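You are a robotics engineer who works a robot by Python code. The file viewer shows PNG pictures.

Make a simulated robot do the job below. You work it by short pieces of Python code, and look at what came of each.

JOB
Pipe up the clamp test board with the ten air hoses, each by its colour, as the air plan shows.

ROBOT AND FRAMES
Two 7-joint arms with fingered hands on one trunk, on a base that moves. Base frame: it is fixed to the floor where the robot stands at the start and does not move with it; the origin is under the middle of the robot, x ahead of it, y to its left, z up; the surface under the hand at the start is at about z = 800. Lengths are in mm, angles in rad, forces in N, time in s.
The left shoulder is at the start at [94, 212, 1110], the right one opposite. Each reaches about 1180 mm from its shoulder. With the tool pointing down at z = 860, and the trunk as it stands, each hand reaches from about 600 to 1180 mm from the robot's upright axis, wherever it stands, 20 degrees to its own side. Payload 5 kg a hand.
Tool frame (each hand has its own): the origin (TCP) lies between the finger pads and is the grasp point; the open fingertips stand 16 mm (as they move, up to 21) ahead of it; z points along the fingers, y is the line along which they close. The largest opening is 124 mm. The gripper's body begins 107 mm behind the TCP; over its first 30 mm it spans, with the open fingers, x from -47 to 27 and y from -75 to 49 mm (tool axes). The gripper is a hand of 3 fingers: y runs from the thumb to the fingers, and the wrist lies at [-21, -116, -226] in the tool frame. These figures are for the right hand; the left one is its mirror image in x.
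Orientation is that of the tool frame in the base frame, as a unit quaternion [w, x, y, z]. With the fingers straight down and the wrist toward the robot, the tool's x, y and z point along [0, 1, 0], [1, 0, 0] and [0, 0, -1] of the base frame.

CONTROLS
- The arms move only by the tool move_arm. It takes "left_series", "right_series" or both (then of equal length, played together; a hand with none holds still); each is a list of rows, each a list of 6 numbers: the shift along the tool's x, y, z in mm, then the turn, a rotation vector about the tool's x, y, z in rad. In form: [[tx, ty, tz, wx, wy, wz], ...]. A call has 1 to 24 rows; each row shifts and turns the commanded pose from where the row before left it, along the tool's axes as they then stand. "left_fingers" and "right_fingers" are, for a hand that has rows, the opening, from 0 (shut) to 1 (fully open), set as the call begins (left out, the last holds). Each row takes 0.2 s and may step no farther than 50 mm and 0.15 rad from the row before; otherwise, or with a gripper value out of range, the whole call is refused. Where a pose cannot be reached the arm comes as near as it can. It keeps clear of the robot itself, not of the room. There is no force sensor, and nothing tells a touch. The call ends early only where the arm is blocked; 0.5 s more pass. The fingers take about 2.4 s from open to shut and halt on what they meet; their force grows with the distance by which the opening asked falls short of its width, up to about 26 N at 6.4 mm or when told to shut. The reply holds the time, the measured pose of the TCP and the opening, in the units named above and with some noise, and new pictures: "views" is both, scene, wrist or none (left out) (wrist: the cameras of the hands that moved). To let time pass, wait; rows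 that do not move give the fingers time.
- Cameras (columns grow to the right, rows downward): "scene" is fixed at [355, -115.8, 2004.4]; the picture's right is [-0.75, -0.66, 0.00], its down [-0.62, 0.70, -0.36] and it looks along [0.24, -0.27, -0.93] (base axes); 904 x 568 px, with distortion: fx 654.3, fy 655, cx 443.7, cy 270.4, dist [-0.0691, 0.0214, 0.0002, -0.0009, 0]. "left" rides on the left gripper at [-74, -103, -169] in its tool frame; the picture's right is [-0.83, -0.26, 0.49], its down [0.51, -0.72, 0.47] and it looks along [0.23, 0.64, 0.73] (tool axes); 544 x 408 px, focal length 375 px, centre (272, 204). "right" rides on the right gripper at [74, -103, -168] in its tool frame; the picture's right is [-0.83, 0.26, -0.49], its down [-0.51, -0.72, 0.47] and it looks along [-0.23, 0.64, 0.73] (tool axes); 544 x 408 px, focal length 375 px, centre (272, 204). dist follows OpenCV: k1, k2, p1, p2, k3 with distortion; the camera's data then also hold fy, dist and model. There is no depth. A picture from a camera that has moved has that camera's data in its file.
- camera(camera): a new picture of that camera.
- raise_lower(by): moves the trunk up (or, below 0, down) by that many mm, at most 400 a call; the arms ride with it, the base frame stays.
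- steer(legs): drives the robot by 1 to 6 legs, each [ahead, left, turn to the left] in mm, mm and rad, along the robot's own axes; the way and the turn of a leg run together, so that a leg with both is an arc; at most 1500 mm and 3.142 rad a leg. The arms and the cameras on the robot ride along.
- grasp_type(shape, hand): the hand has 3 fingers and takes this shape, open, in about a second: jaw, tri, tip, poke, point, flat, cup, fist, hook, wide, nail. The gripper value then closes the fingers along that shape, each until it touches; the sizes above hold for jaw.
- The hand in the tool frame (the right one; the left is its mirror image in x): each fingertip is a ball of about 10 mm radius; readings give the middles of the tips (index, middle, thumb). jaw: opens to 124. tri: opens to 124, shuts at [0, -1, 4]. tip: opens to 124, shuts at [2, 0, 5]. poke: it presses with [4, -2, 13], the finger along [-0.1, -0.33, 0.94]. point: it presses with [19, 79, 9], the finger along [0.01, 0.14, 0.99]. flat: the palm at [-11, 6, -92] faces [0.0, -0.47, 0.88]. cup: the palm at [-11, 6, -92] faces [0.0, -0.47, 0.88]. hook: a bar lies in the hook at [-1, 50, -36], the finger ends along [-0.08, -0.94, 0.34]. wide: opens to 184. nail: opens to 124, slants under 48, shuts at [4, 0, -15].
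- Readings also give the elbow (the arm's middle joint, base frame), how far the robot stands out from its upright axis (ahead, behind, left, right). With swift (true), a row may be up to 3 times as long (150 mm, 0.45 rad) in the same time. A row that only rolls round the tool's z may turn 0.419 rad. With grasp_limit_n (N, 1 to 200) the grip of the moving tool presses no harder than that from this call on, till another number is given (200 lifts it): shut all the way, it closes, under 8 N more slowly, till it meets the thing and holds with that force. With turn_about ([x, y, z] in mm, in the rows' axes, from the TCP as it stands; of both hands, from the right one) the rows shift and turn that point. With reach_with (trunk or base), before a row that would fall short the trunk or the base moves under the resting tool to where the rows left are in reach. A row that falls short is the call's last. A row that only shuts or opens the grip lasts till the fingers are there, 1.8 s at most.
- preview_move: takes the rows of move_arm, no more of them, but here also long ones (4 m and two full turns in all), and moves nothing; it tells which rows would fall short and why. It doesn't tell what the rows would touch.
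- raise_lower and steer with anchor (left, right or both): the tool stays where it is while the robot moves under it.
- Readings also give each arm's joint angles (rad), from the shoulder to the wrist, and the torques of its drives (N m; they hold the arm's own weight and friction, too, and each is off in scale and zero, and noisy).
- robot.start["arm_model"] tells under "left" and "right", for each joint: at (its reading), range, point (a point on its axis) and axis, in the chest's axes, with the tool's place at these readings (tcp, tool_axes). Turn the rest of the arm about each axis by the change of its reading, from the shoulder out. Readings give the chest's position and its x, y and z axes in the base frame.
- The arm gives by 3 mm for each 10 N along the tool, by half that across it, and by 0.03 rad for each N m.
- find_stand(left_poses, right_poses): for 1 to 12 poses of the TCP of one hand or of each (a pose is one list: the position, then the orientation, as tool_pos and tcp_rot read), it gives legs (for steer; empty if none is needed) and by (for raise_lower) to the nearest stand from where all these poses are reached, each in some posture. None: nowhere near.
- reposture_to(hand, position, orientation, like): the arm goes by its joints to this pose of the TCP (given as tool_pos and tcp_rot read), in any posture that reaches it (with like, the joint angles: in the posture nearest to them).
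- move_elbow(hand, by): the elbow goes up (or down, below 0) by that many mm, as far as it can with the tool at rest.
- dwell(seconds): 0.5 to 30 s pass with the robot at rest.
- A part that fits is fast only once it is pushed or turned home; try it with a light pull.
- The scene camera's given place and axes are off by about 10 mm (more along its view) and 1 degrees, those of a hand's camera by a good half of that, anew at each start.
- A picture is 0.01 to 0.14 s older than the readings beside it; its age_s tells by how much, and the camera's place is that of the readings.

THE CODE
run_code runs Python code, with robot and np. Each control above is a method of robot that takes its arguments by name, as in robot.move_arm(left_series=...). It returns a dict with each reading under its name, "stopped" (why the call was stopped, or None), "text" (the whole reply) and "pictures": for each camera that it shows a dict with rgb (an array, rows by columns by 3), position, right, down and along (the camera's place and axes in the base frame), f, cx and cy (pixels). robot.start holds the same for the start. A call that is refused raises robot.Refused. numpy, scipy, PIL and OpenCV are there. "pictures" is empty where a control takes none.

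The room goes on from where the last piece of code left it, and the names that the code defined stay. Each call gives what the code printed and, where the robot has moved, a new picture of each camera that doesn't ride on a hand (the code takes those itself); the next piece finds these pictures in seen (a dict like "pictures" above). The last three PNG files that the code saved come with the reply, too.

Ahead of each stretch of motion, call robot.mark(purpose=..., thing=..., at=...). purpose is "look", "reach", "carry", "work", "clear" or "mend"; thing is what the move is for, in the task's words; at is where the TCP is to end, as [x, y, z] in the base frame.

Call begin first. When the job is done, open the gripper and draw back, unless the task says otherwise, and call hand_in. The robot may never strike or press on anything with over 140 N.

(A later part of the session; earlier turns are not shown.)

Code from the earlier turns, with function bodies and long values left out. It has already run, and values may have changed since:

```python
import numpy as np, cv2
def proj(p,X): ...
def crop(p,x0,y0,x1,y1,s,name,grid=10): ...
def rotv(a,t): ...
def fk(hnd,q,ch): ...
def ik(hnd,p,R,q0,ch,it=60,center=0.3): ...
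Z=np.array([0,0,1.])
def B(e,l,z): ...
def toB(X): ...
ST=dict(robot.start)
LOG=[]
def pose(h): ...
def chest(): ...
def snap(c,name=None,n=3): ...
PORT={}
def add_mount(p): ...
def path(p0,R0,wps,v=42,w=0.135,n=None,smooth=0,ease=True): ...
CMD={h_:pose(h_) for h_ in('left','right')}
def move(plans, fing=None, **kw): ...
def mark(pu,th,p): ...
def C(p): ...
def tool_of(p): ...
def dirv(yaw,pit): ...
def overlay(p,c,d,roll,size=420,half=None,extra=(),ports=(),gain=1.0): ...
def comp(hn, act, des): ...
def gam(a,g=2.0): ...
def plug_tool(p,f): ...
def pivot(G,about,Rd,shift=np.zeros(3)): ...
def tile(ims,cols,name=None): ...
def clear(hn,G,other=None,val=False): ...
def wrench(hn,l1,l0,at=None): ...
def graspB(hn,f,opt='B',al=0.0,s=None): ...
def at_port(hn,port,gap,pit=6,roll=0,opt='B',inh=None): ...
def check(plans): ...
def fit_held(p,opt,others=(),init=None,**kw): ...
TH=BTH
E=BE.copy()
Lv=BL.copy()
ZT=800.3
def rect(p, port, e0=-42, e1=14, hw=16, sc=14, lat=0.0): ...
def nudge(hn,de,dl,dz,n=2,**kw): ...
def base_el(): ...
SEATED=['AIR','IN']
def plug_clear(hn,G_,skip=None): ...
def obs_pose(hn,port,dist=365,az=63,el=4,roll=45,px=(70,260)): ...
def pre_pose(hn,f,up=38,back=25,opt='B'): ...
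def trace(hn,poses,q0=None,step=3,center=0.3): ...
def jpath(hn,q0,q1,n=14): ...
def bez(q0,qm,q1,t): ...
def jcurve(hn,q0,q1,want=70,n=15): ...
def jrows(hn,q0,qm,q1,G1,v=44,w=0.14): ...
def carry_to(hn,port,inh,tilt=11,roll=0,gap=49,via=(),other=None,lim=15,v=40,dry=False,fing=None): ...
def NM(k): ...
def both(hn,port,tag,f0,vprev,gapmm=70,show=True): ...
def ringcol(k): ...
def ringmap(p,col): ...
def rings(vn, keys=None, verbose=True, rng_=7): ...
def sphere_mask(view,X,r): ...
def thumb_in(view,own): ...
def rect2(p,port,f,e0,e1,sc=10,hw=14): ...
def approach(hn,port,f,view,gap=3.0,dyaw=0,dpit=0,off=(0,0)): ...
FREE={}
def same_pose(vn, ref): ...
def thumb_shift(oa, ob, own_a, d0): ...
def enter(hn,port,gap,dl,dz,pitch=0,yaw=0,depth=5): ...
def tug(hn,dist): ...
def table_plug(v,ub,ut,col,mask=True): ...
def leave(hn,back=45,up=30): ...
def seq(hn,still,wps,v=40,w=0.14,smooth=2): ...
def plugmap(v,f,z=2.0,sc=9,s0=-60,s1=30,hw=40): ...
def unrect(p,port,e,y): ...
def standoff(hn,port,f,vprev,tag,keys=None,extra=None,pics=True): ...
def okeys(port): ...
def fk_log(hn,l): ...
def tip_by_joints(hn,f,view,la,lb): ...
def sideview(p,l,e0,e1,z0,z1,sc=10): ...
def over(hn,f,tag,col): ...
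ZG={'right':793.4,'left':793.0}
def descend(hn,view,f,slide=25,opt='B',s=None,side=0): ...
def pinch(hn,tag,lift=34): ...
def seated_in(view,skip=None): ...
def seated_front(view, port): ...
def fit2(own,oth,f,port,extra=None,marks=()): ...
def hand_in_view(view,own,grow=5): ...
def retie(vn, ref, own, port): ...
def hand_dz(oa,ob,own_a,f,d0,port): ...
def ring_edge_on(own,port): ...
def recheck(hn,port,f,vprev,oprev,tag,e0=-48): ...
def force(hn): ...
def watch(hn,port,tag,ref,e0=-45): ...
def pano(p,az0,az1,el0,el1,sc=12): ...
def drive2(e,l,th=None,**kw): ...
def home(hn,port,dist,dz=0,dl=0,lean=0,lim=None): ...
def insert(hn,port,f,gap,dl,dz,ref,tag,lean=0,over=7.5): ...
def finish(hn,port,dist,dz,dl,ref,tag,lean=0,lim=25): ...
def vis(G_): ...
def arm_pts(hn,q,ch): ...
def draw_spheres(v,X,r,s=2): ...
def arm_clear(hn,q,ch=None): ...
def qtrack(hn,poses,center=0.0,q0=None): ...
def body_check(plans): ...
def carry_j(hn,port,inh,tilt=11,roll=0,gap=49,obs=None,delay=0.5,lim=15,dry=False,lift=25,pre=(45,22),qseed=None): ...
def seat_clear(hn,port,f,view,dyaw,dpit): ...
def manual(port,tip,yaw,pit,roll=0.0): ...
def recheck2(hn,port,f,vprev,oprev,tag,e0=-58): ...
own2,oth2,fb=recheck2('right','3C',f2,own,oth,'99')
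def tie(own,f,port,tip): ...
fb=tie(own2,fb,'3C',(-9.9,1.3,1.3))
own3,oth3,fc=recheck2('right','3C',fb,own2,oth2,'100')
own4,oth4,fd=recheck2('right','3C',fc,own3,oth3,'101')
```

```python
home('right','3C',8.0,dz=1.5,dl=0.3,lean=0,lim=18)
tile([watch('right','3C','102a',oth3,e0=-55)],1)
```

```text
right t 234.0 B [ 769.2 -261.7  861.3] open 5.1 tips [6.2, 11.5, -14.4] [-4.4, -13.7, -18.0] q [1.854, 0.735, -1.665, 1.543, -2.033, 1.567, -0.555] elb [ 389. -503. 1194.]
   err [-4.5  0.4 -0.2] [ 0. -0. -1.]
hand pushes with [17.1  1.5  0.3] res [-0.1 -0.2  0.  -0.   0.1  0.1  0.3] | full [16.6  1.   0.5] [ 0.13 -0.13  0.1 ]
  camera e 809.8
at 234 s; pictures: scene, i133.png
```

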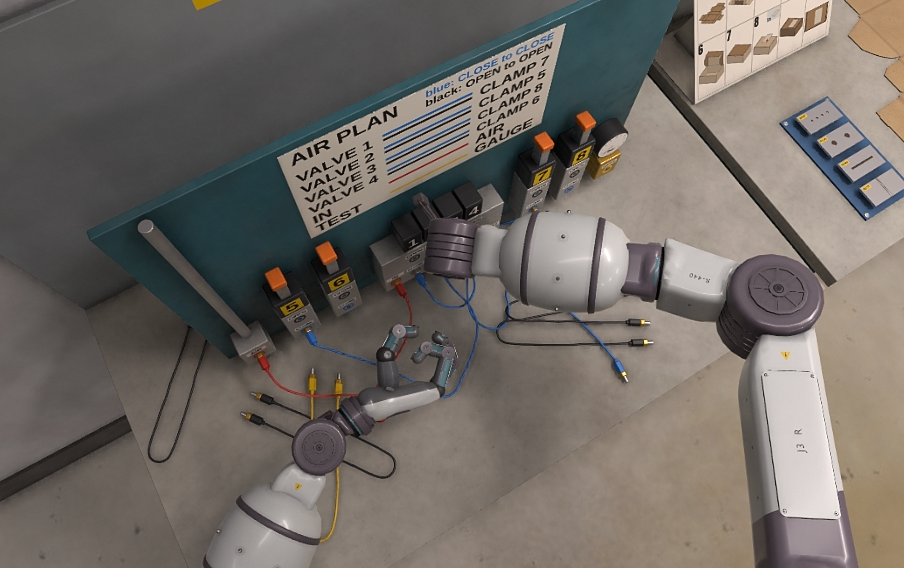

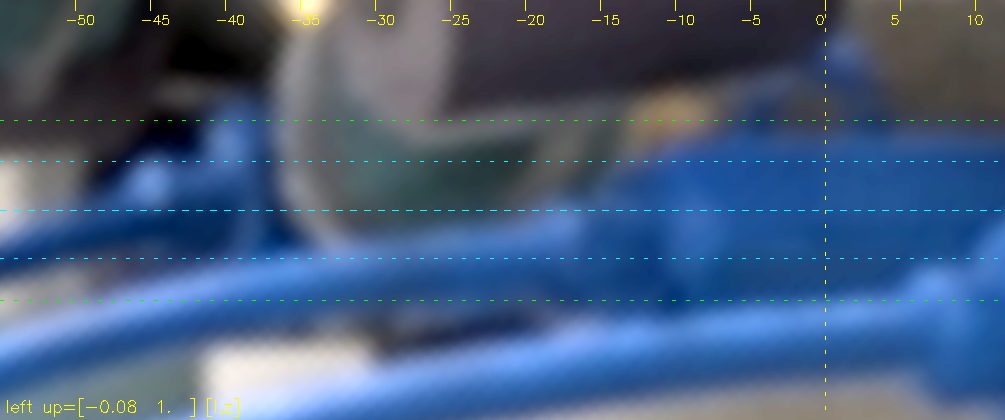

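```python
def chest_of(l):
    A=np.array(l['chest axes'],float).T;u,s,vt=np.linalg.svd(A);return np.array(l['chest position'],float),u@vt
print(np.abs(chest_of(ST)[1]-chest()[1]).max())
def F_of(hn,l1,l0):
    q=np.array(l1[hn+'_joint angles']);pp,RR,pts,axs=fk(hn,q,chest_of(l1));dtau=np.array(l1[hn+'_joint torques'])-np.array(l0[hn+'_joint torques']);sg=np.array([1.5,1.5,1.2,1.0,.25,.25,.08])
    return toB(np.linalg.lstsq(np.cross(axs,pp-10*RR[:,2]-pts)/1000/sg[:,None],dtau/sg,rcond=None)[0])
for hn in('left','right'):
    ref=None
    for l in LOG:
        p=toB(np.array(l[hn+'_tool_pos']))
        if 738<p[0]<800 and p[2]<905 and p[2]>845:
            if ref is None: ref=l
            t=l[hn+'_fingertips'];print(hn,l['time'],p.round(1),'idx',t[0][0],'th',t[2][0],'w',round(t[0][1]-t[2][1],1),'F',F_of(hn,l,ref).round(1))
        else: ref=None
```

```text
0.0
left 40.0 [ 753.5 -140.2  874.2] idx -6.8 th -2.4 w 25.8 F [0. 0. 0.]
left 40.7 [ 752.9 -139.7  870.2] idx -5.8 th -2.4 w 26.7 F [-1.   2.8  8.2]
left 41.6 [ 765.1 -144.1  866.7] idx -5.8 th -2.4 w 26.7 F [-2.3  3.2 10.1]
left 42.9 [ 771.8 -142.5  862.6] idx -5.8 th -3.7 w 27.5 F [1.2 1.  7. ]
left 44.9 [ 770.9 -143.3  876.3] idx -5.8 th -3.6 w 17.8 F [-3.   1.7  7.2]
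left 53.9 [748.3 135.3 864.3] idx -9.8 th -4.1 w 26.4 F [0. 0. 0.]
left 55.7 [763.9 135.4 863.7] idx -6.0 th -4.6 w 26.2 F [9.  2.4 2.8]
left 56.7 [766.2 135.7 863.5] idx -6.0 th -4.6 w 26.2 F [19.7  0.7  1.8]
left 58.8 [754.2 137.1 867. ] idx -5.1 th -2.1 w 39.9 F [ 5.  -0.3 -2.6]
left 60.0 [752.4 135.1 860.9] idx -5.4 th -3.3 w 24.3 F [ 4.1  0.3 -2.8]
left 61.7 [760.4 135.2 865.3] idx -5.7 th -4.5 w 23.6 F [16.5 -1.9 -1.7]
left 62.6 [760.5 136.7 865.7] idx -5.7 th -4.5 w 23.6 F [20.8 -3.1 -2.1]
left 63.7 [758.4 135.2 866. ] idx -6.4 th -1.5 w 20.2 F [-2.2 -0.2 -2.6]
left 79.6 [ 742.7 -138.2  864.1] idx -7.2 th -2.9 w 25.5 F [0. 0. 0.]
left 82.6 [ 754.4 -138.7  863.3] idx -6.0 th -1.6 w 25.9 F [0. 0. 0.]
left 83.2 [ 749.8 -139.4  862.5] idx -6.1 th -2.8 w 26.2 F [-12.3  -0.3   1.8]
left 85.8 [ 751.3 -139.5  862.7] idx -6.1 th -2.8 w 26.2 F [-11.7   1.1   1.2]
left 92.9 [ 751.5 -139.4  862.4] idx -6.1 th -2.8 w 26.2 F [-12.1   0.1   1.1]
left 95.2 [ 751.  -138.5  867.5] idx -6.1 th -2.8 w 26.2 F [0. 0. 0.]
left 95.8 [ 751.  -138.3  864.8] idx -6.1 th -2.8 w 26.2 F [-0.2  0.2 -0.3]
left 97.0 [ 760.1 -137.9  865.6] idx -6.1 th -2.8 w 26.2 F [ 3.4 -0.8  0.8]
left 98.1 [ 764.9 -137.5  868. ] idx -6.1 th -0.3 w 25.4 F [11.4  0.6  0.6]
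left 99.0 [ 769.7 -137.9  866.9] idx -6.1 th -1.1 w 25.9 F [12.4  0.4 -3. ]
left 99.5 [ 771.2 -137.   868. ] idx -6.1 th -1.1 w 25.9 F [14.6  0.3 -4.3]
left 100.4 [ 765.9 -137.6  865.7] idx -6.1 th -4.9 w 25.3 F [-4.5  1.5  0.5]
right 123.0 [ 748.4 -181.2  862.5] idx 7.5 th 3.2 w 25.6 F [0. 0. 0.]
right 124.1 [ 754.7 -179.7  863.7] idx 7.5 th 2.4 w 26.0 F [4.  2.3 2.3]
right 125.5 [ 766.8 -180.6  866.1] idx 7.5 th 1.4 w 26.3 F [10.8  2.9  0.6]
right 126.0 [ 769.  -180.3  864.8] idx 7.5 th 2.1 w 26.3 F [12.1  2.2  2.6]
right 126.9 [ 766.2 -179.7  864.8] idx 8.1 th 4.8 w 26.0 F [-6.5  0.7  0.6]
right 148.3 [ 748.  -445.8  862. ] idx 9.6 th 1.3 w 24.6 F [0. 0. 0.]
right 149.4 [ 753.9 -445.5  861.9] idx 9.6 th 1.3 w 24.6 F [2.3 0.3 0.9]
right 150.8 [ 767.  -444.9  865.6] idx 9.6 th -0.1 w 24.5 F [13.   3.4  2.5]
right 151.2 [ 768.3 -443.8  866.1] idx 9.6 th -0.1 w 24.5 F [16.7  3.2  0.8]
right 152.2 [ 765.2 -443.8  865. ] idx 9.6 th 1.6 w 24.9 F [-6.2  0.5  3.2]
right 167.6 [ 747.1 -221.6  865.4] idx 5.9 th 2.5 w 26.1 F [0. 0. 0.]
right 168.3 [ 747.5 -222.1  862.9] idx 5.9 th 2.5 w 26.1 F [-0.4  0.7  1.3]
right 169.6 [ 755.9 -221.3  863.3] idx 5.9 th 2.5 w 26.1 F [4.  0.3 1.2]
right 171.1 [ 769.7 -219.   865.3] idx 7.0 th 1.8 w 25.7 F [ 9.5  3.6 -0.4]
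right 171.9 [ 770.9 -219.6  866.7] idx 6.9 th 1.8 w 25.2 F [3.5 3.1 1.3]
right 172.6 [ 772.9 -220.3  866.3] idx 5.8 th 1.2 w 26.0 F [10.4  1.6 -1.6]
right 173.4 [ 770.1 -220.1  866. ] idx 5.8 th 3.2 w 26.5 F [-9.6 -0.5  0.1]
right 192.3 [747.1  44.3 864.9] idx 7.6 th 3.6 w 24.9 F [0. 0. 0.]
right 195.1 [753.4  44.9 864.5] idx 5.9 th 3.9 w 24.6 F [ 2.9  0.1 -1.1]
right 198.8 [768.9  42.4 866.6] idx 5.9 th 0.7 w 24.2 F [14.8  1.9 -0.4]
right 199.6 [764.9  43.4 865.9] idx 5.9 th 2.7 w 24.7 F [-6.6 -1.3 -2. ]
right 223.1 [ 749.6 -258.8  855.5] idx 6.3 th 2.2 w 26.8 F [0. 0. 0.]
right 224.2 [ 758.8 -262.3  856.6] idx 6.3 th 2.2 w 26.8 F [3.2 0.  0.8]
right 225.5 [ 767.  -262.8  859.4] idx 7.0 th -2.9 w 25.8 F [23.5  3.1  3.2]
right 226.2 [ 764.3 -261.   860. ] idx 7.0 th -2.1 w 25.2 F [2.  3.1 4. ]
right 227.3 [ 766.8 -261.9  863.8] idx 7.1 th -2.1 w 25.4 F [13.6  4.5  5.3]
right 231.0 [ 748.9 -260.2  862.4] idx 6.2 th -0.7 w 27.7 F [0. 0. 0.]
right 231.9 [ 756.4 -261.2  859.8] idx 6.2 th -1.4 w 26.8 F [ 0.1  0.1 -0.1]
right 232.9 [ 764.2 -263.2  861.3] idx 6.2 th -1.0 w 27.6 F [6.  0.5 0.1]
right 234.0 [ 769.2 -261.7  861.3] idx 6.2 th -4.4 w 25.2 F [17.2  1.6  0.2]
at 234 s; pictures: none, as the robot has not moved
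```

```python
p,R=CMD['right'];piv=p+R@np.array([2.0,-1,-12]);rows=[]
for t in(.35,.7,1): rows.append(pivot((p,R),piv,rotv(Z,np.radians(-3*t))@rotv(-Lv,np.radians(1.5*t)),(Lv*2.8+Z*0.8)*t))
move({'right':rows});wrench('right',LOG[-1],FREE['right'])
a=snap('right','R103',n=4);a['dv']=own3['dv'].copy()
tile([watch('right','3C','103a',oth3,e0=-55),rect(a,'3C',-55,12,14,15)],1)
```

```text
right t 234.8 B [ 770.4 -261.5  863.4] open 4.9 tips [6.2, 11.5, -14.4] [-3.7, -12.9, -19.3] q [1.848, 0.731, -1.658, 1.55, -2.044, 1.576, -0.485] elb [ 395. -502. 1195.]
   err [-3.7 -2.2  1.1] [ 5. -1. -7.]
hand pushes with [14.9  2.9  0.7] res [-0.8  0.1  0.3  1.2  0.4  0.1  2.1] | full [19.2  2.8  0.5] [-0.08  0.94 -0.07]
at 235 s; pictures: scene, i134.png
```

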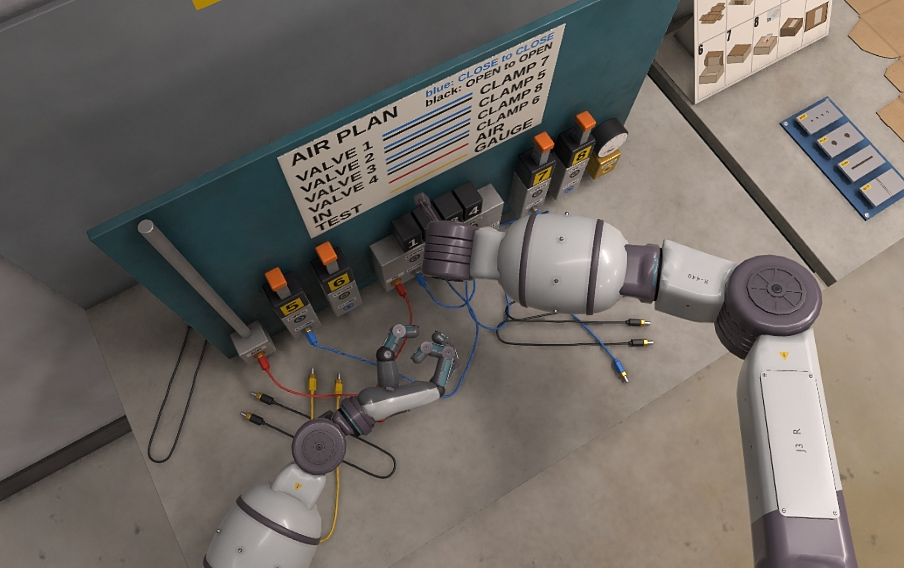

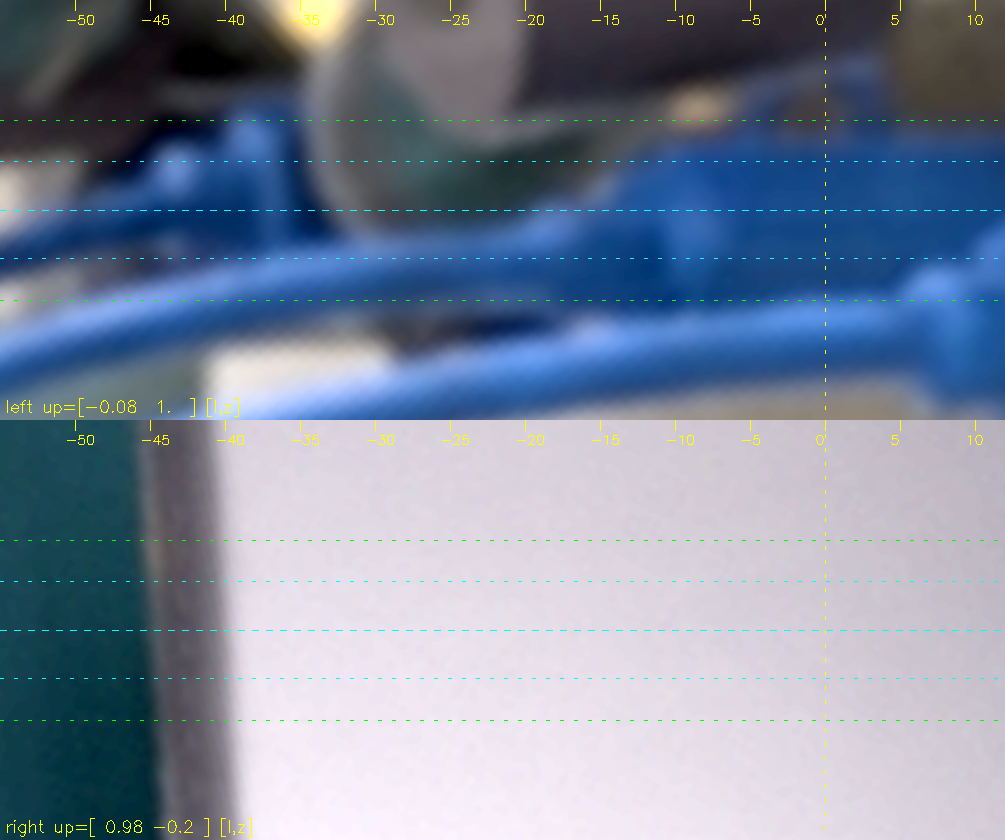

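```python
p,R=CMD['right']
move({'right':[(p+Lv*1.5,R),(p+Lv*2.2+E*2,R),(p+Lv*2.2+E*4,R)]},{'right':0},grasp_limit_n=22);wrench('right',LOG[-1],FREE['right'])
print(clear('right',pose('right')),plug_clear('right',pose('right')))
tile([watch('right','3C','104a',oth3,e0=-55)],1)
```

```text
right t 235.8 B [ 775.9 -257.6  862. ] open 4.9 tips [6.2, 11.5, -14.4] [-2.0, -12.9, -17.7] q [1.848, 0.723, -1.656, 1.534, -2.042, 1.574, -0.489] elb [ 395. -497. 1191.]
   err [-2.2 -0.5 -0.3] [ 5.  0. -6.]
hand pushes with [12.7  4.4  0.7] res [-1.  -0.1  0.6  1.1 -0.5  0.2  0.5] | full [16.   4.   0.7] [ 0.19  0.83 -0.14]
board -2.3(#12,box1) table 63(#0) (np.float64(4.6), '2C', 11)
at 236 s; pictures: scene, i135.png
```

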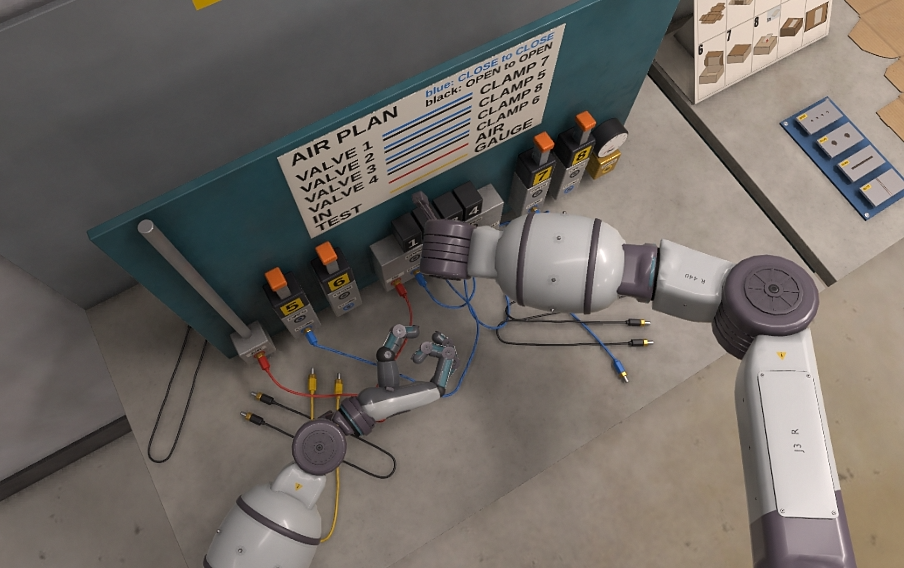

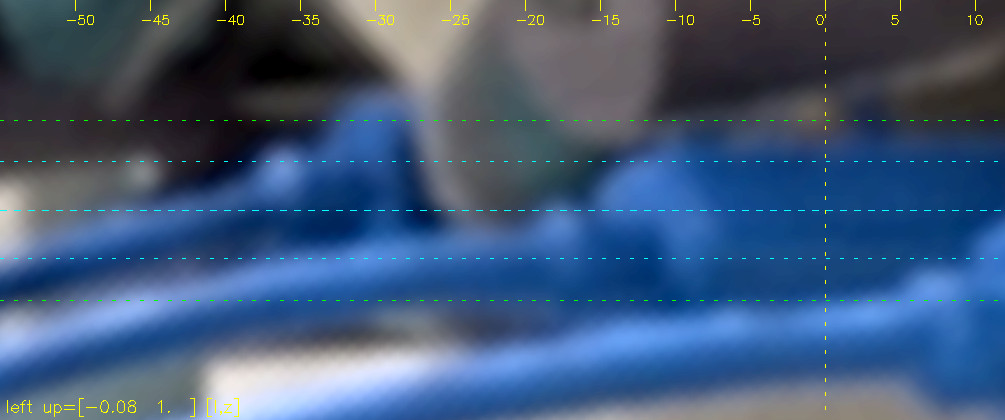

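```python
p,R=CMD['right']
move({'right':[(p+E*1.5,R),(p+E*2.8,R)]});wrench('right',LOG[-1],FREE['right']);ims=[watch('right','3C','105a',oth3,e0=-55)];F=force('right')
if F[0]>15:
    tug('right',F[0]*0.42+4.5);ims.append(watch('right','3C','105b',oth3,e0=-55))
tile(ims,1)
```

```text
right t 236.4 B [ 776.3 -257.5  862.2] open 5.1 tips [6.0, 13.1, -13.3] [-2.0, -12.9, -17.7] q [1.848, 0.719, -1.656, 1.529, -2.042, 1.574, -0.492] elb [ 395. -495. 1191.]
   err [-4.6 -0.4 -0.1] [ 3. -2. -7.]
hand pushes with [17.4  4.1  3.4] res [-0.9 -0.7  1.1 -0.6  0.6  0.3  1.1] | full [14.   2.4  4. ] [ 0.36 -0.87  0.44]
right t 237.4 B [ 771.9 -257.6  861.9] open 5.3 tips [6.3, 11.7, -14.3] [0.2, -13.4, -17.7] q [1.848, 0.73, -1.655, 1.55, -2.044, 1.58, -0.487] elb [ 394. -503. 1193.]
   err [ 2.9 -0.4 -0.4] [ 7.  0. -4.]
hand pushes with [-8.2  1.9  3.6] res [-0.5  0.4  0.3  0.8 -0.1 -0.   0.5] | full [-4.4  2.8  3.2] [-0.24  0.87 -0.25]
at 237 s; pictures: scene, i136.png
```

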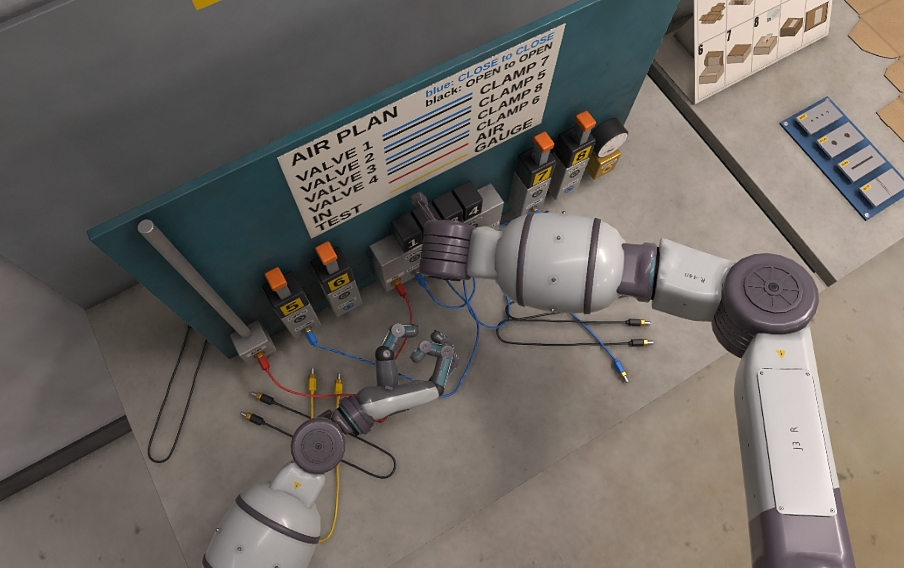

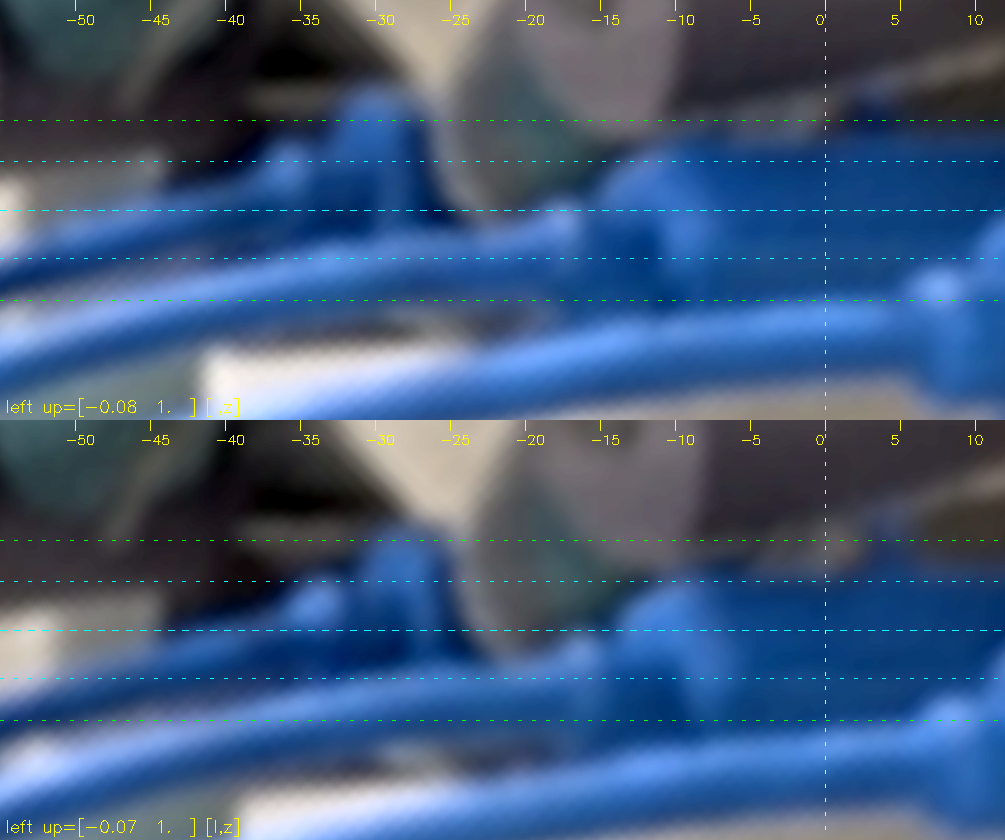

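```python
SEATED.append('3C')
sc=snap('scene','S106',n=5)
fB=table_plug(sc,proj(C(sc),B(455,-430,ZT+6))[0],proj(C(sc),B(425,-427,ZT+6))[0],'blue')
def reach_j(hn,GP,qseed,still_wps=None,fing=0.18,other=None,dry=False,what='',at=None):
    still,wps=still_wps if still_wps else ([],[])
    first=(still+path(*still[-1],wps[:1],v=12,ease=False)) if still else [];Gs=wps[-1] if wps else CMD[hn]
    q0=qtrack(hn,first+[Gs])[-1];q1,err,mg,pts=ik(hn,GP[0],GP[1],qseed,chest(),center=0.05);print('q1',q1.round(2),round(err,1),round(mg,2),toB(pts[3]).round())
    qm=jcurve(hn,q0,q1);keep=CMD[hn];CMD[hn]=Gs;W=jrows(hn,q0,qm,q1,GP,v=12,w=0.04);CMD[hn]=keep
    pl=first+path(*(first[-1] if first else CMD[hn]),([Gs] if wps else [])+W,v=40,w=0.148,smooth=1);plans={hn:pl}
    if other: plans.update(other)
    ok=check(plans);body_check(plans);trace(hn,pl,step=40,center=0.0)
    if ok and not dry:
        mark('reach',what,GP[0] if at is None else at);move(plans,{hn:fing})
    return plans
GP=pre_pose('right',fB,up=45,back=10);sh=Lv*238
P_=reach_j('right',(GP[0]+sh,GP[1]),np.array([1.3,0.95,-1.1,2.05,-1.6,1.15,2.2]),leave('right'),dry=True)
for g in P_['right'][::3]: print(toB(g[0]).round())
```

```text
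fit c [ 435.1 -426.7  806.4] yaw/pitch/roll [174.4   0.    1.9]  sd [0.3 0.3 0.1 1.  0.3 2.2] rms 0.69
q1 [ 1.18  1.16 -1.06  2.13 -1.57  0.98  2.43] 0.0 0.39 [ 183. -634. 1108.]
right: n 30 board 3@0 table 43@29 | hands 50@16 | every row is in reach
right arm: board 58@1 table 200 | arms apart 50@16
   0 [ 1.85  0.73 -1.66  1.56 -2.05  1.58 -0.48] err 0.0 mg 0.43 elb [ 396. -500. 1193.] wr [ 708. -199. 1102.]
   29 [ 1.44  1.19 -1.37  2.13 -1.52  0.86  2.43] err 0.0 mg 0.39 elb [ 201. -640. 1152.] wr [ 481. -309. 1064.]
[ 771. -257.  862.]
[ 764. -261.  876.]
[ 717. -259.  904.]
[ 685. -239.  934.]
[ 654. -227.  957.]
[ 620. -221.  967.]
[ 584. -218.  961.]
[ 550. -214.  941.]
[ 517. -207.  909.]
[ 486. -197.  864.]
at 237 s; pictures: scene
```

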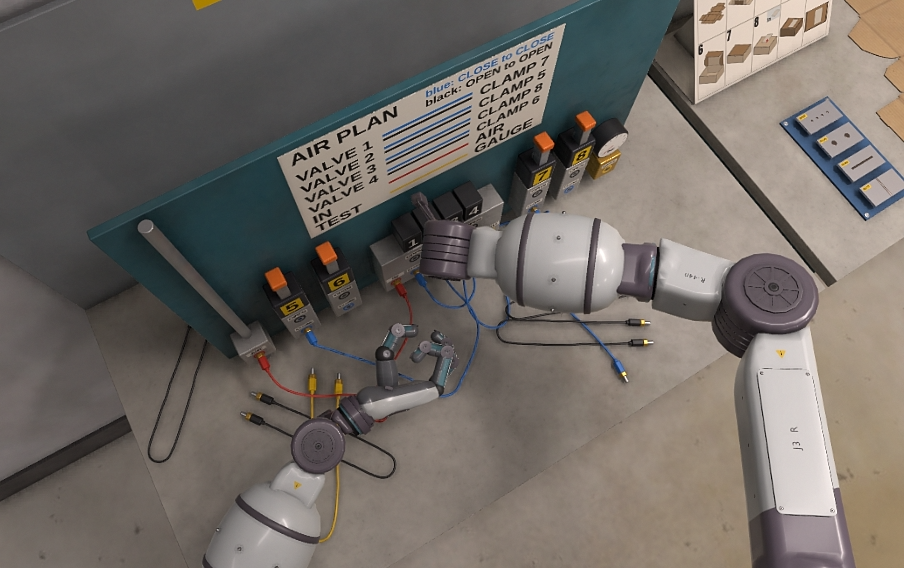

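```python
P_=reach_j('right',(GP[0]+sh,GP[1]),np.array([1.3,0.95,-1.1,2.05,-1.6,1.15,2.2]),leave('right'),what='blue hose plug for CLAMP 8 CLOSE',at=graspB('right',fB)[0])
o3=snap('left','L107',n=4);rings('L107',['2O','3O','4C','4O','TEST']);s7=snap('scene','S107',n=4)
def drive(e,l,th=TH):
    r=drive2(e,l,th)
    for h_ in CMD: CMD[h_]=(pose(h_)[0]-Z*0.8,CMD[h_][1])
    return r
b=base_el();drive(-51,b[1]-238)
tile([rect(o3,'3C',-55,45,16,12),gam(crop(s7,370,200,490,300,6,None,10),1.2)],2)
v,fa=over('right',fB,'107','blue')
```

```text
q1 [ 1.18  1.16 -1.06  2.13 -1.57  0.98  2.43] 0.0 0.39 [ 183. -634. 1108.]
right: n 30 board 3@0 table 43@29 | hands 50@16 | every row is in reach
right arm: board 58@1 table 200 | arms apart 50@16
   0 [ 1.85  0.73 -1.66  1.56 -2.05  1.58 -0.48] err 0.0 mg 0.43 elb [ 396. -500. 1193.] wr [ 708. -199. 1102.]
   29 [ 1.44  1.19 -1.37  2.13 -1.52  0.86  2.43] err 0.0 mg 0.39 elb [ 201. -640. 1152.] wr [ 481. -309. 1064.]
right t 242.6 B [ 526.7 -210.7  920.5] open 23.8 tips [4.5, 21.5, -15.0] [3.4, -22.4, -17.1] q [1.599, 1.192, -1.33, 2.162, -1.508, 1.045, 1.78] elb [ 214. -636. 1180.]
   err [-0.9 -1.3 -0.5] [-1. -3. -0.]
right t 244.1 B [ 472.2 -191.6  836.9] open 23.8 tips [4.5, 21.5, -15.0] [3.4, -22.4, -17.1] q [1.47, 1.19, -1.401, 2.119, -1.506, 0.857, 2.426] elb [ 203. -638. 1155.]
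   err [ 0.7  0.1 -1.3] [-0.  2.  0.]
L107 2O [ 1.4 -1.9] 0.53; 3O [ 1.2 -1.7] 0.44; 4C [ 0.7 -1.5] 0.34; 4O [ 1.1 -1.5] 0.35; TEST(x) [-3.3  1.8] 0.21
L107 ['2O', '3O', '4C', '4O'] dv [-0.1  0.5  1.1 -1.4 -1.3  0.7] res 0.2
left t 246.6 B [ 657.7 -380.   972.5] open 20.3 tips [-5.8, 20.1, -13.0] [-2.5, -20.7, -15.6] q [1.199, 0.602, -1.093, 1.798, -0.88, 0.426, -0.019] elb [313. 219. 974.]
   err [ 1.   2.4 -2.6]
right t 246.6 B [ 470.1 -434.1  837.2] open 23.8 tips [4.5, 21.5, -15.0] [3.4, -22.4, -17.1] q [1.468, 1.192, -1.4, 2.119, -1.503, 0.855, 2.424] elb [ 196. -879. 1152.]
   err [ 0.7  4.4 -1. ]
base [ -51.  -235.2] -0.0055 None
fit c [ 436.3 -424.5  806.4] yaw/pitch/roll [173.5  -0.9  -9.8]  sd [0.1 0.1 0.2 0.3 0.4 1.3] rms 0.73
at 247 s; pictures: scene, i137.png, i138.png
```

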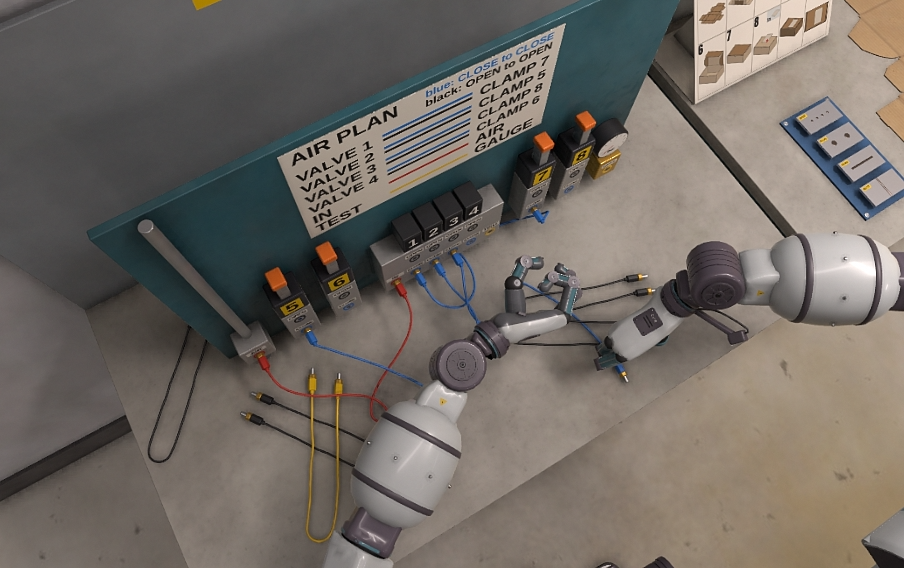

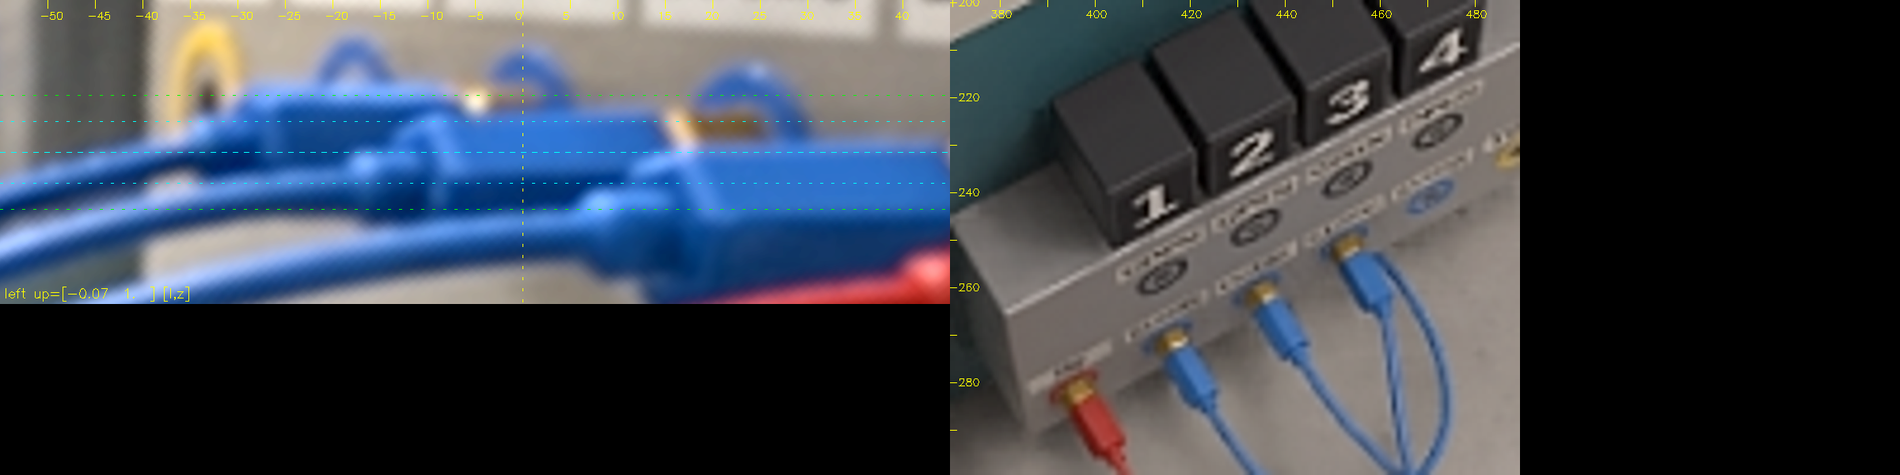

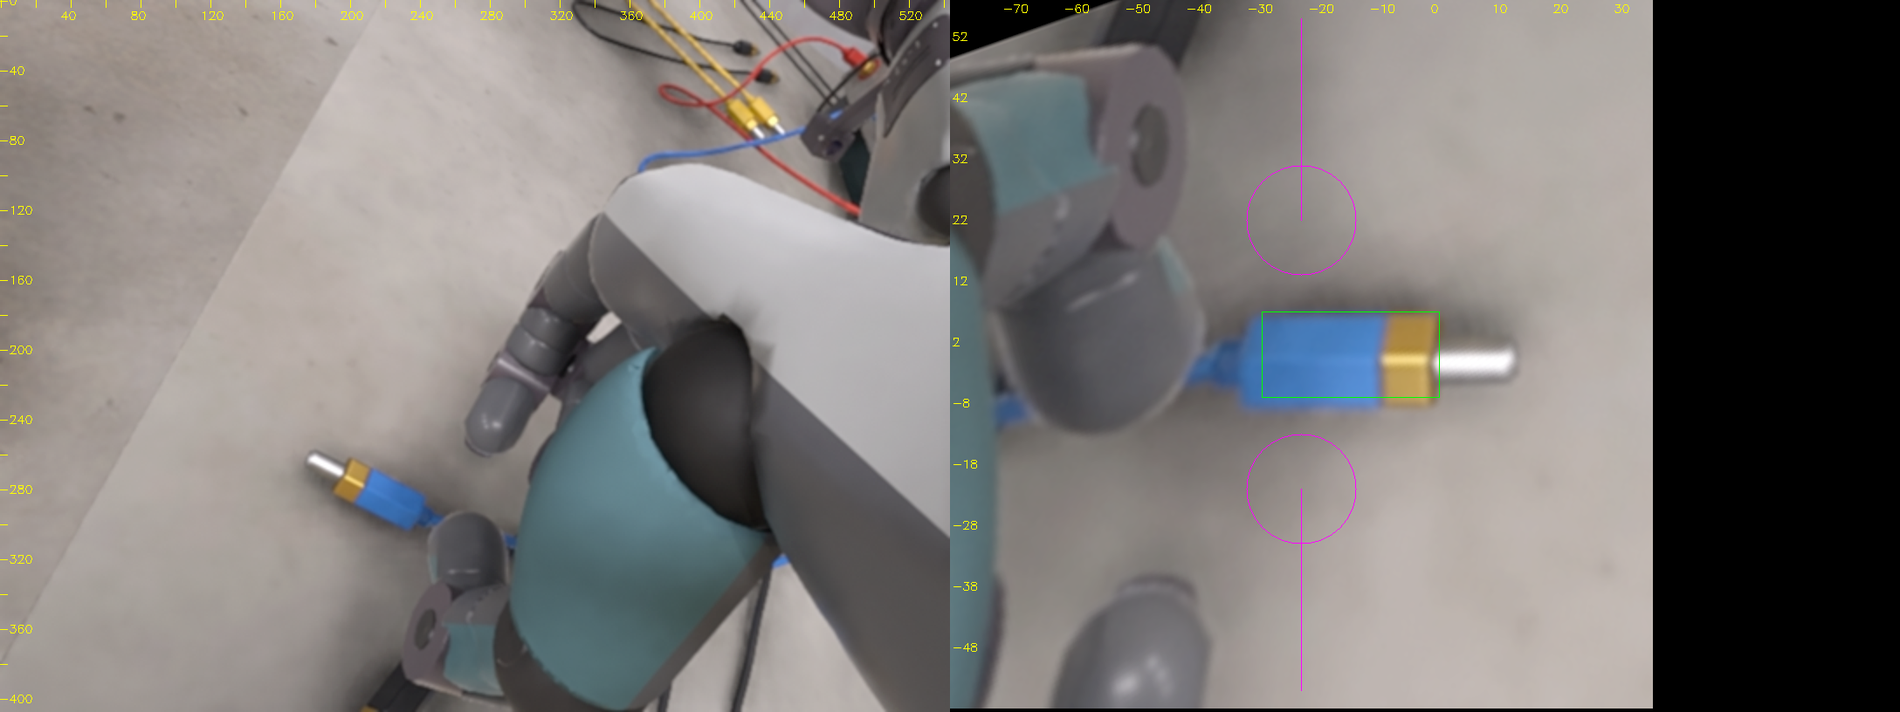

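```python
AL=np.radians(4)
def pre_pose(hn,f,up=38,back=25,opt='B'):
    G_=graspB(hn,f,opt,al=AL);return G_[0]+Z*up-dirv(np.arctan2(f[1][1],f[1][0]),0)*back,G_[1]
def descend(hn,view,f,slide=25,opt='B',s=None,side=0):
    G_=graspB(hn,f,opt,al=AL,s=s);dz=G_[0][2]-graspB(hn,f,opt,s=s)[0][2];g=comp(hn,tool_of(view),G_);dh=dirv(np.arctan2(f[1][1],f[1][0]),0);g=(np.r_[g[0][:2],ZG[hn]+dz]+np.cross(Z,dh)*side,g[1])
    p,R=CMD[hn];n=max(1,int(round((p[2]-g[0][2]-9)/16)));a=(g[0]+Z*9-dh*slide,g[1])
    rows=path(p,R,[a],n=n,ease=False)
    if slide: rows+=[(g[0]+Z*3-dh*slide,g[1]),(g[0]+Z*1.7-dh*slide*.72,g[1]),(g[0]+Z*1.6-dh*slide*.38,g[1]),(g[0]+Z*1.2-dh*2,g[1]),g]
    else: rows+=[(g[0]+Z*3,g[1]),g]
    move({hn:rows});print('  down z',round(ST[hn+'_tool_pos'][2]-dz,1),'dz',round(dz,2));return ST[hn+'_tool_pos'][2]-dz<797.3
if descend('right',v,fa,slide=0):
    v,fh=pinch('right','108');inh=plug_tool(v,fh)
    GO=obs_pose('left','8C')
    for ro in(-20,-14,5):
        pit=11-np.degrees(np.arcsin(inh[1][2]));GS=at_port('right','8C',0,pit,ro,'B',inh);print(ro,clear('right',GS),plug_clear('right',GS))
    P_=carry_j('right','8C',inh,11,-20,obs=GO,delay=1.0,dry=True)
```

```text
right t 247.8 B [ 459.3 -425.4  794.3] open 23.7 tips [4.8, 21.2, -14.7] [3.4, -22.4, -17.1] q [1.415, 1.148, -1.422, 2.065, -1.501, 0.843, 2.416] elb [ 205. -870. 1134.]
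   err [-1.5  1.4  1.1] [ 1. -0.  6.]
  down z 794.5 dz -0.24
right t 250.4 B [ 459.5 -425.3  794.4] open 8.9 tips [6.0, 14.1, -14.9] [3.1, -17.9, -16.4] q [1.415, 1.148, -1.422, 2.065, -1.503, 0.843, 2.417] elb [ 205. -870. 1134.]
   err [-1.3  1.4  1.2] [ 1. -0.  6.]
  tips apart 32.0
fit c [ 435.3 -428.2  805.6] yaw/pitch/roll [183.4  -3.4  52.4]  sd [0.3 0.2 0.5 0.4 0.7 1.1] rms 0.88
  tool: c [25.4 -5.1 -8.9] d [ 0.98 -0.17  0.12] | index [-15.6   3.3 -23. ] thumb [ 16.5   4.8 -20.5]
-20 board -4.1(#19,box0) table 61(#1) (np.float64(41.4), '7C', 11)
-14 board -4.4(#19,box0) table 63(#0) (np.float64(37.6), '7C', 11)
5 board -6.3(#19,box0) table 66(#10) (np.float64(21.2), '7C', 12)
plug pitch 3.8 | seated board -4.1(#19,box0) table 61(#1) (np.float64(41.4), '7C', 11) cam e 817.0
q1 [ 1.95  0.91 -1.76  1.81 -1.91  1.56 -0.4 ] 0.0 0.45
right: n 25 board 10@24 table 24@0 | left: n 25 board 110@0 table 78@0 | hands 58@3 | every row is in reach | every row is in reach
right arm: board 58@24 table 179 | left arm: board 156@4 table 86 | arms apart 58@3
[np.float64(174.1), np.float64(155.8), np.float64(137.7), np.float64(121.3), np.float64(108.4), np.float64(89.9), np.float64(69.5), np.float64(54.3)]
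   0 [ 1.44  1.16 -1.4   2.08 -1.48  0.87  2.36] err 0.0 mg 0.44 elb [ 205. -872. 1144.] wr [ 489. -547. 1044.]
   24 [ 1.77  0.84 -1.54  1.67 -2.    1.62 -0.51] err 0.0 mg 0.39 elb [ 349. -782. 1176.] wr [ 671. -484. 1108.]
at 250 s; pictures: scene, i139.png
```

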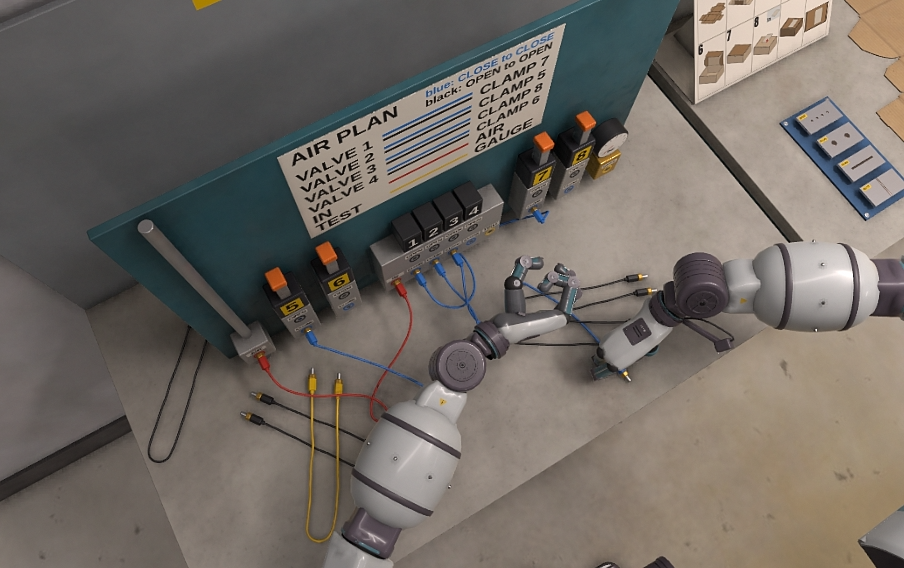

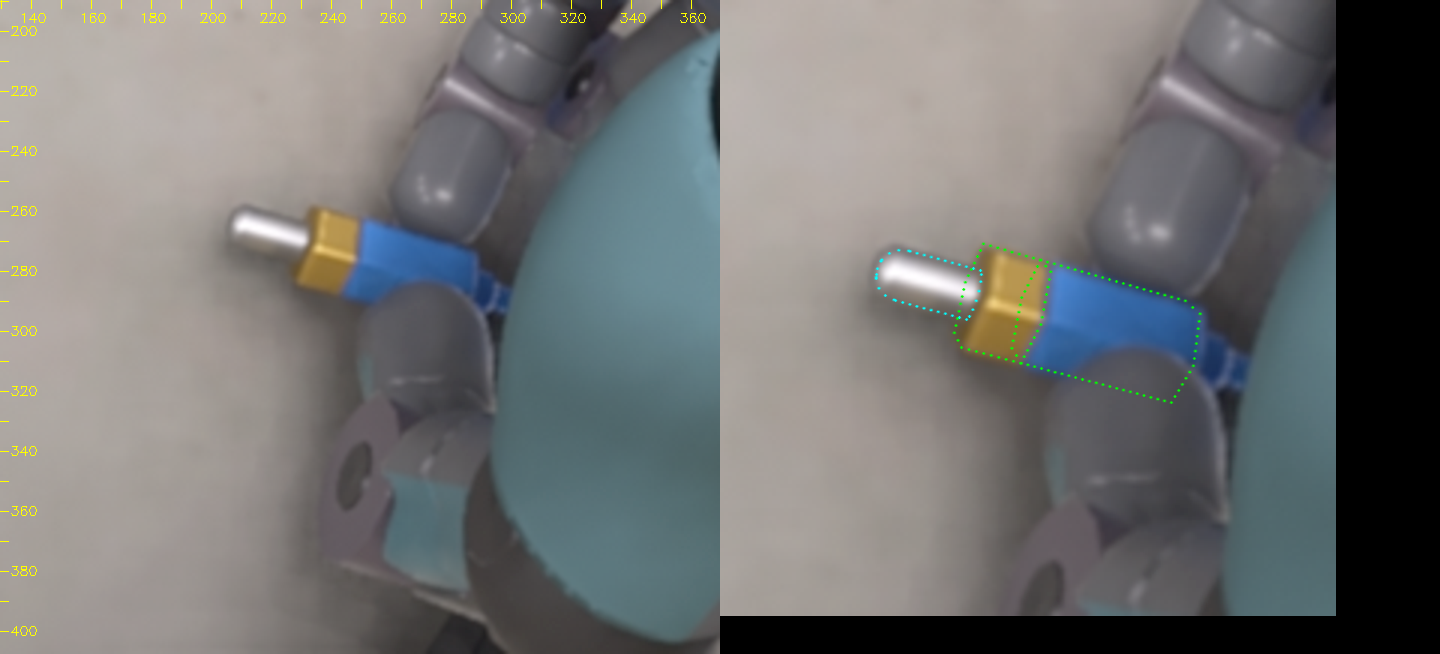

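```python
def lift_fit(hn,tag,zs=(4,11,19,27,34)):
    p,R=CMD[hn];move({hn:[(p+Z*z,R) for z in zs]})
    v=snap(hn,hn[0].upper()+tag,n=5);add_mount(v);fh=fit_held(v,'B');x0=130 if hn=='right' else 174
    tile([gam(crop(v,x0,190,x0+240,408,3,None,10),1.3),overlay(v,*fh,size=660,half=40,gain=1.3)],2);return v,fh
mark('carry','blue hose plug to CLAMP 8 CLOSE',at_port('right','8C',0,4,-20,'B',inh)[0])
v,fh=lift_fit('right','109');inh=plug_tool(v,fh)
```

```text
right t 251.8 B [ 459.6 -424.7  829.2] open 5.0 tips [6.3, 10.8, -14.2] [3.7, -14.5, -16.3] q [1.447, 1.166, -1.391, 2.101, -1.482, 0.885, 2.45] elb [ 202. -874. 1145.]
   err [-1.2  2.   2. ] [ 1. -0.  6.]
fit c [ 435.5 -423.4  836. ] yaw/pitch/roll [175.4  -3.8  49.2]  sd [0.3 0.3 0.6 0.6 0.9 1.5] rms 0.77
  tool: c [25.6 -1.4 -4.8] d [ 0.99 -0.03  0.13] | index [-11.6   6.7 -20.7] thumb [ 13.8   8.6 -22.8]
at 252 s; pictures: scene, i140.png
```

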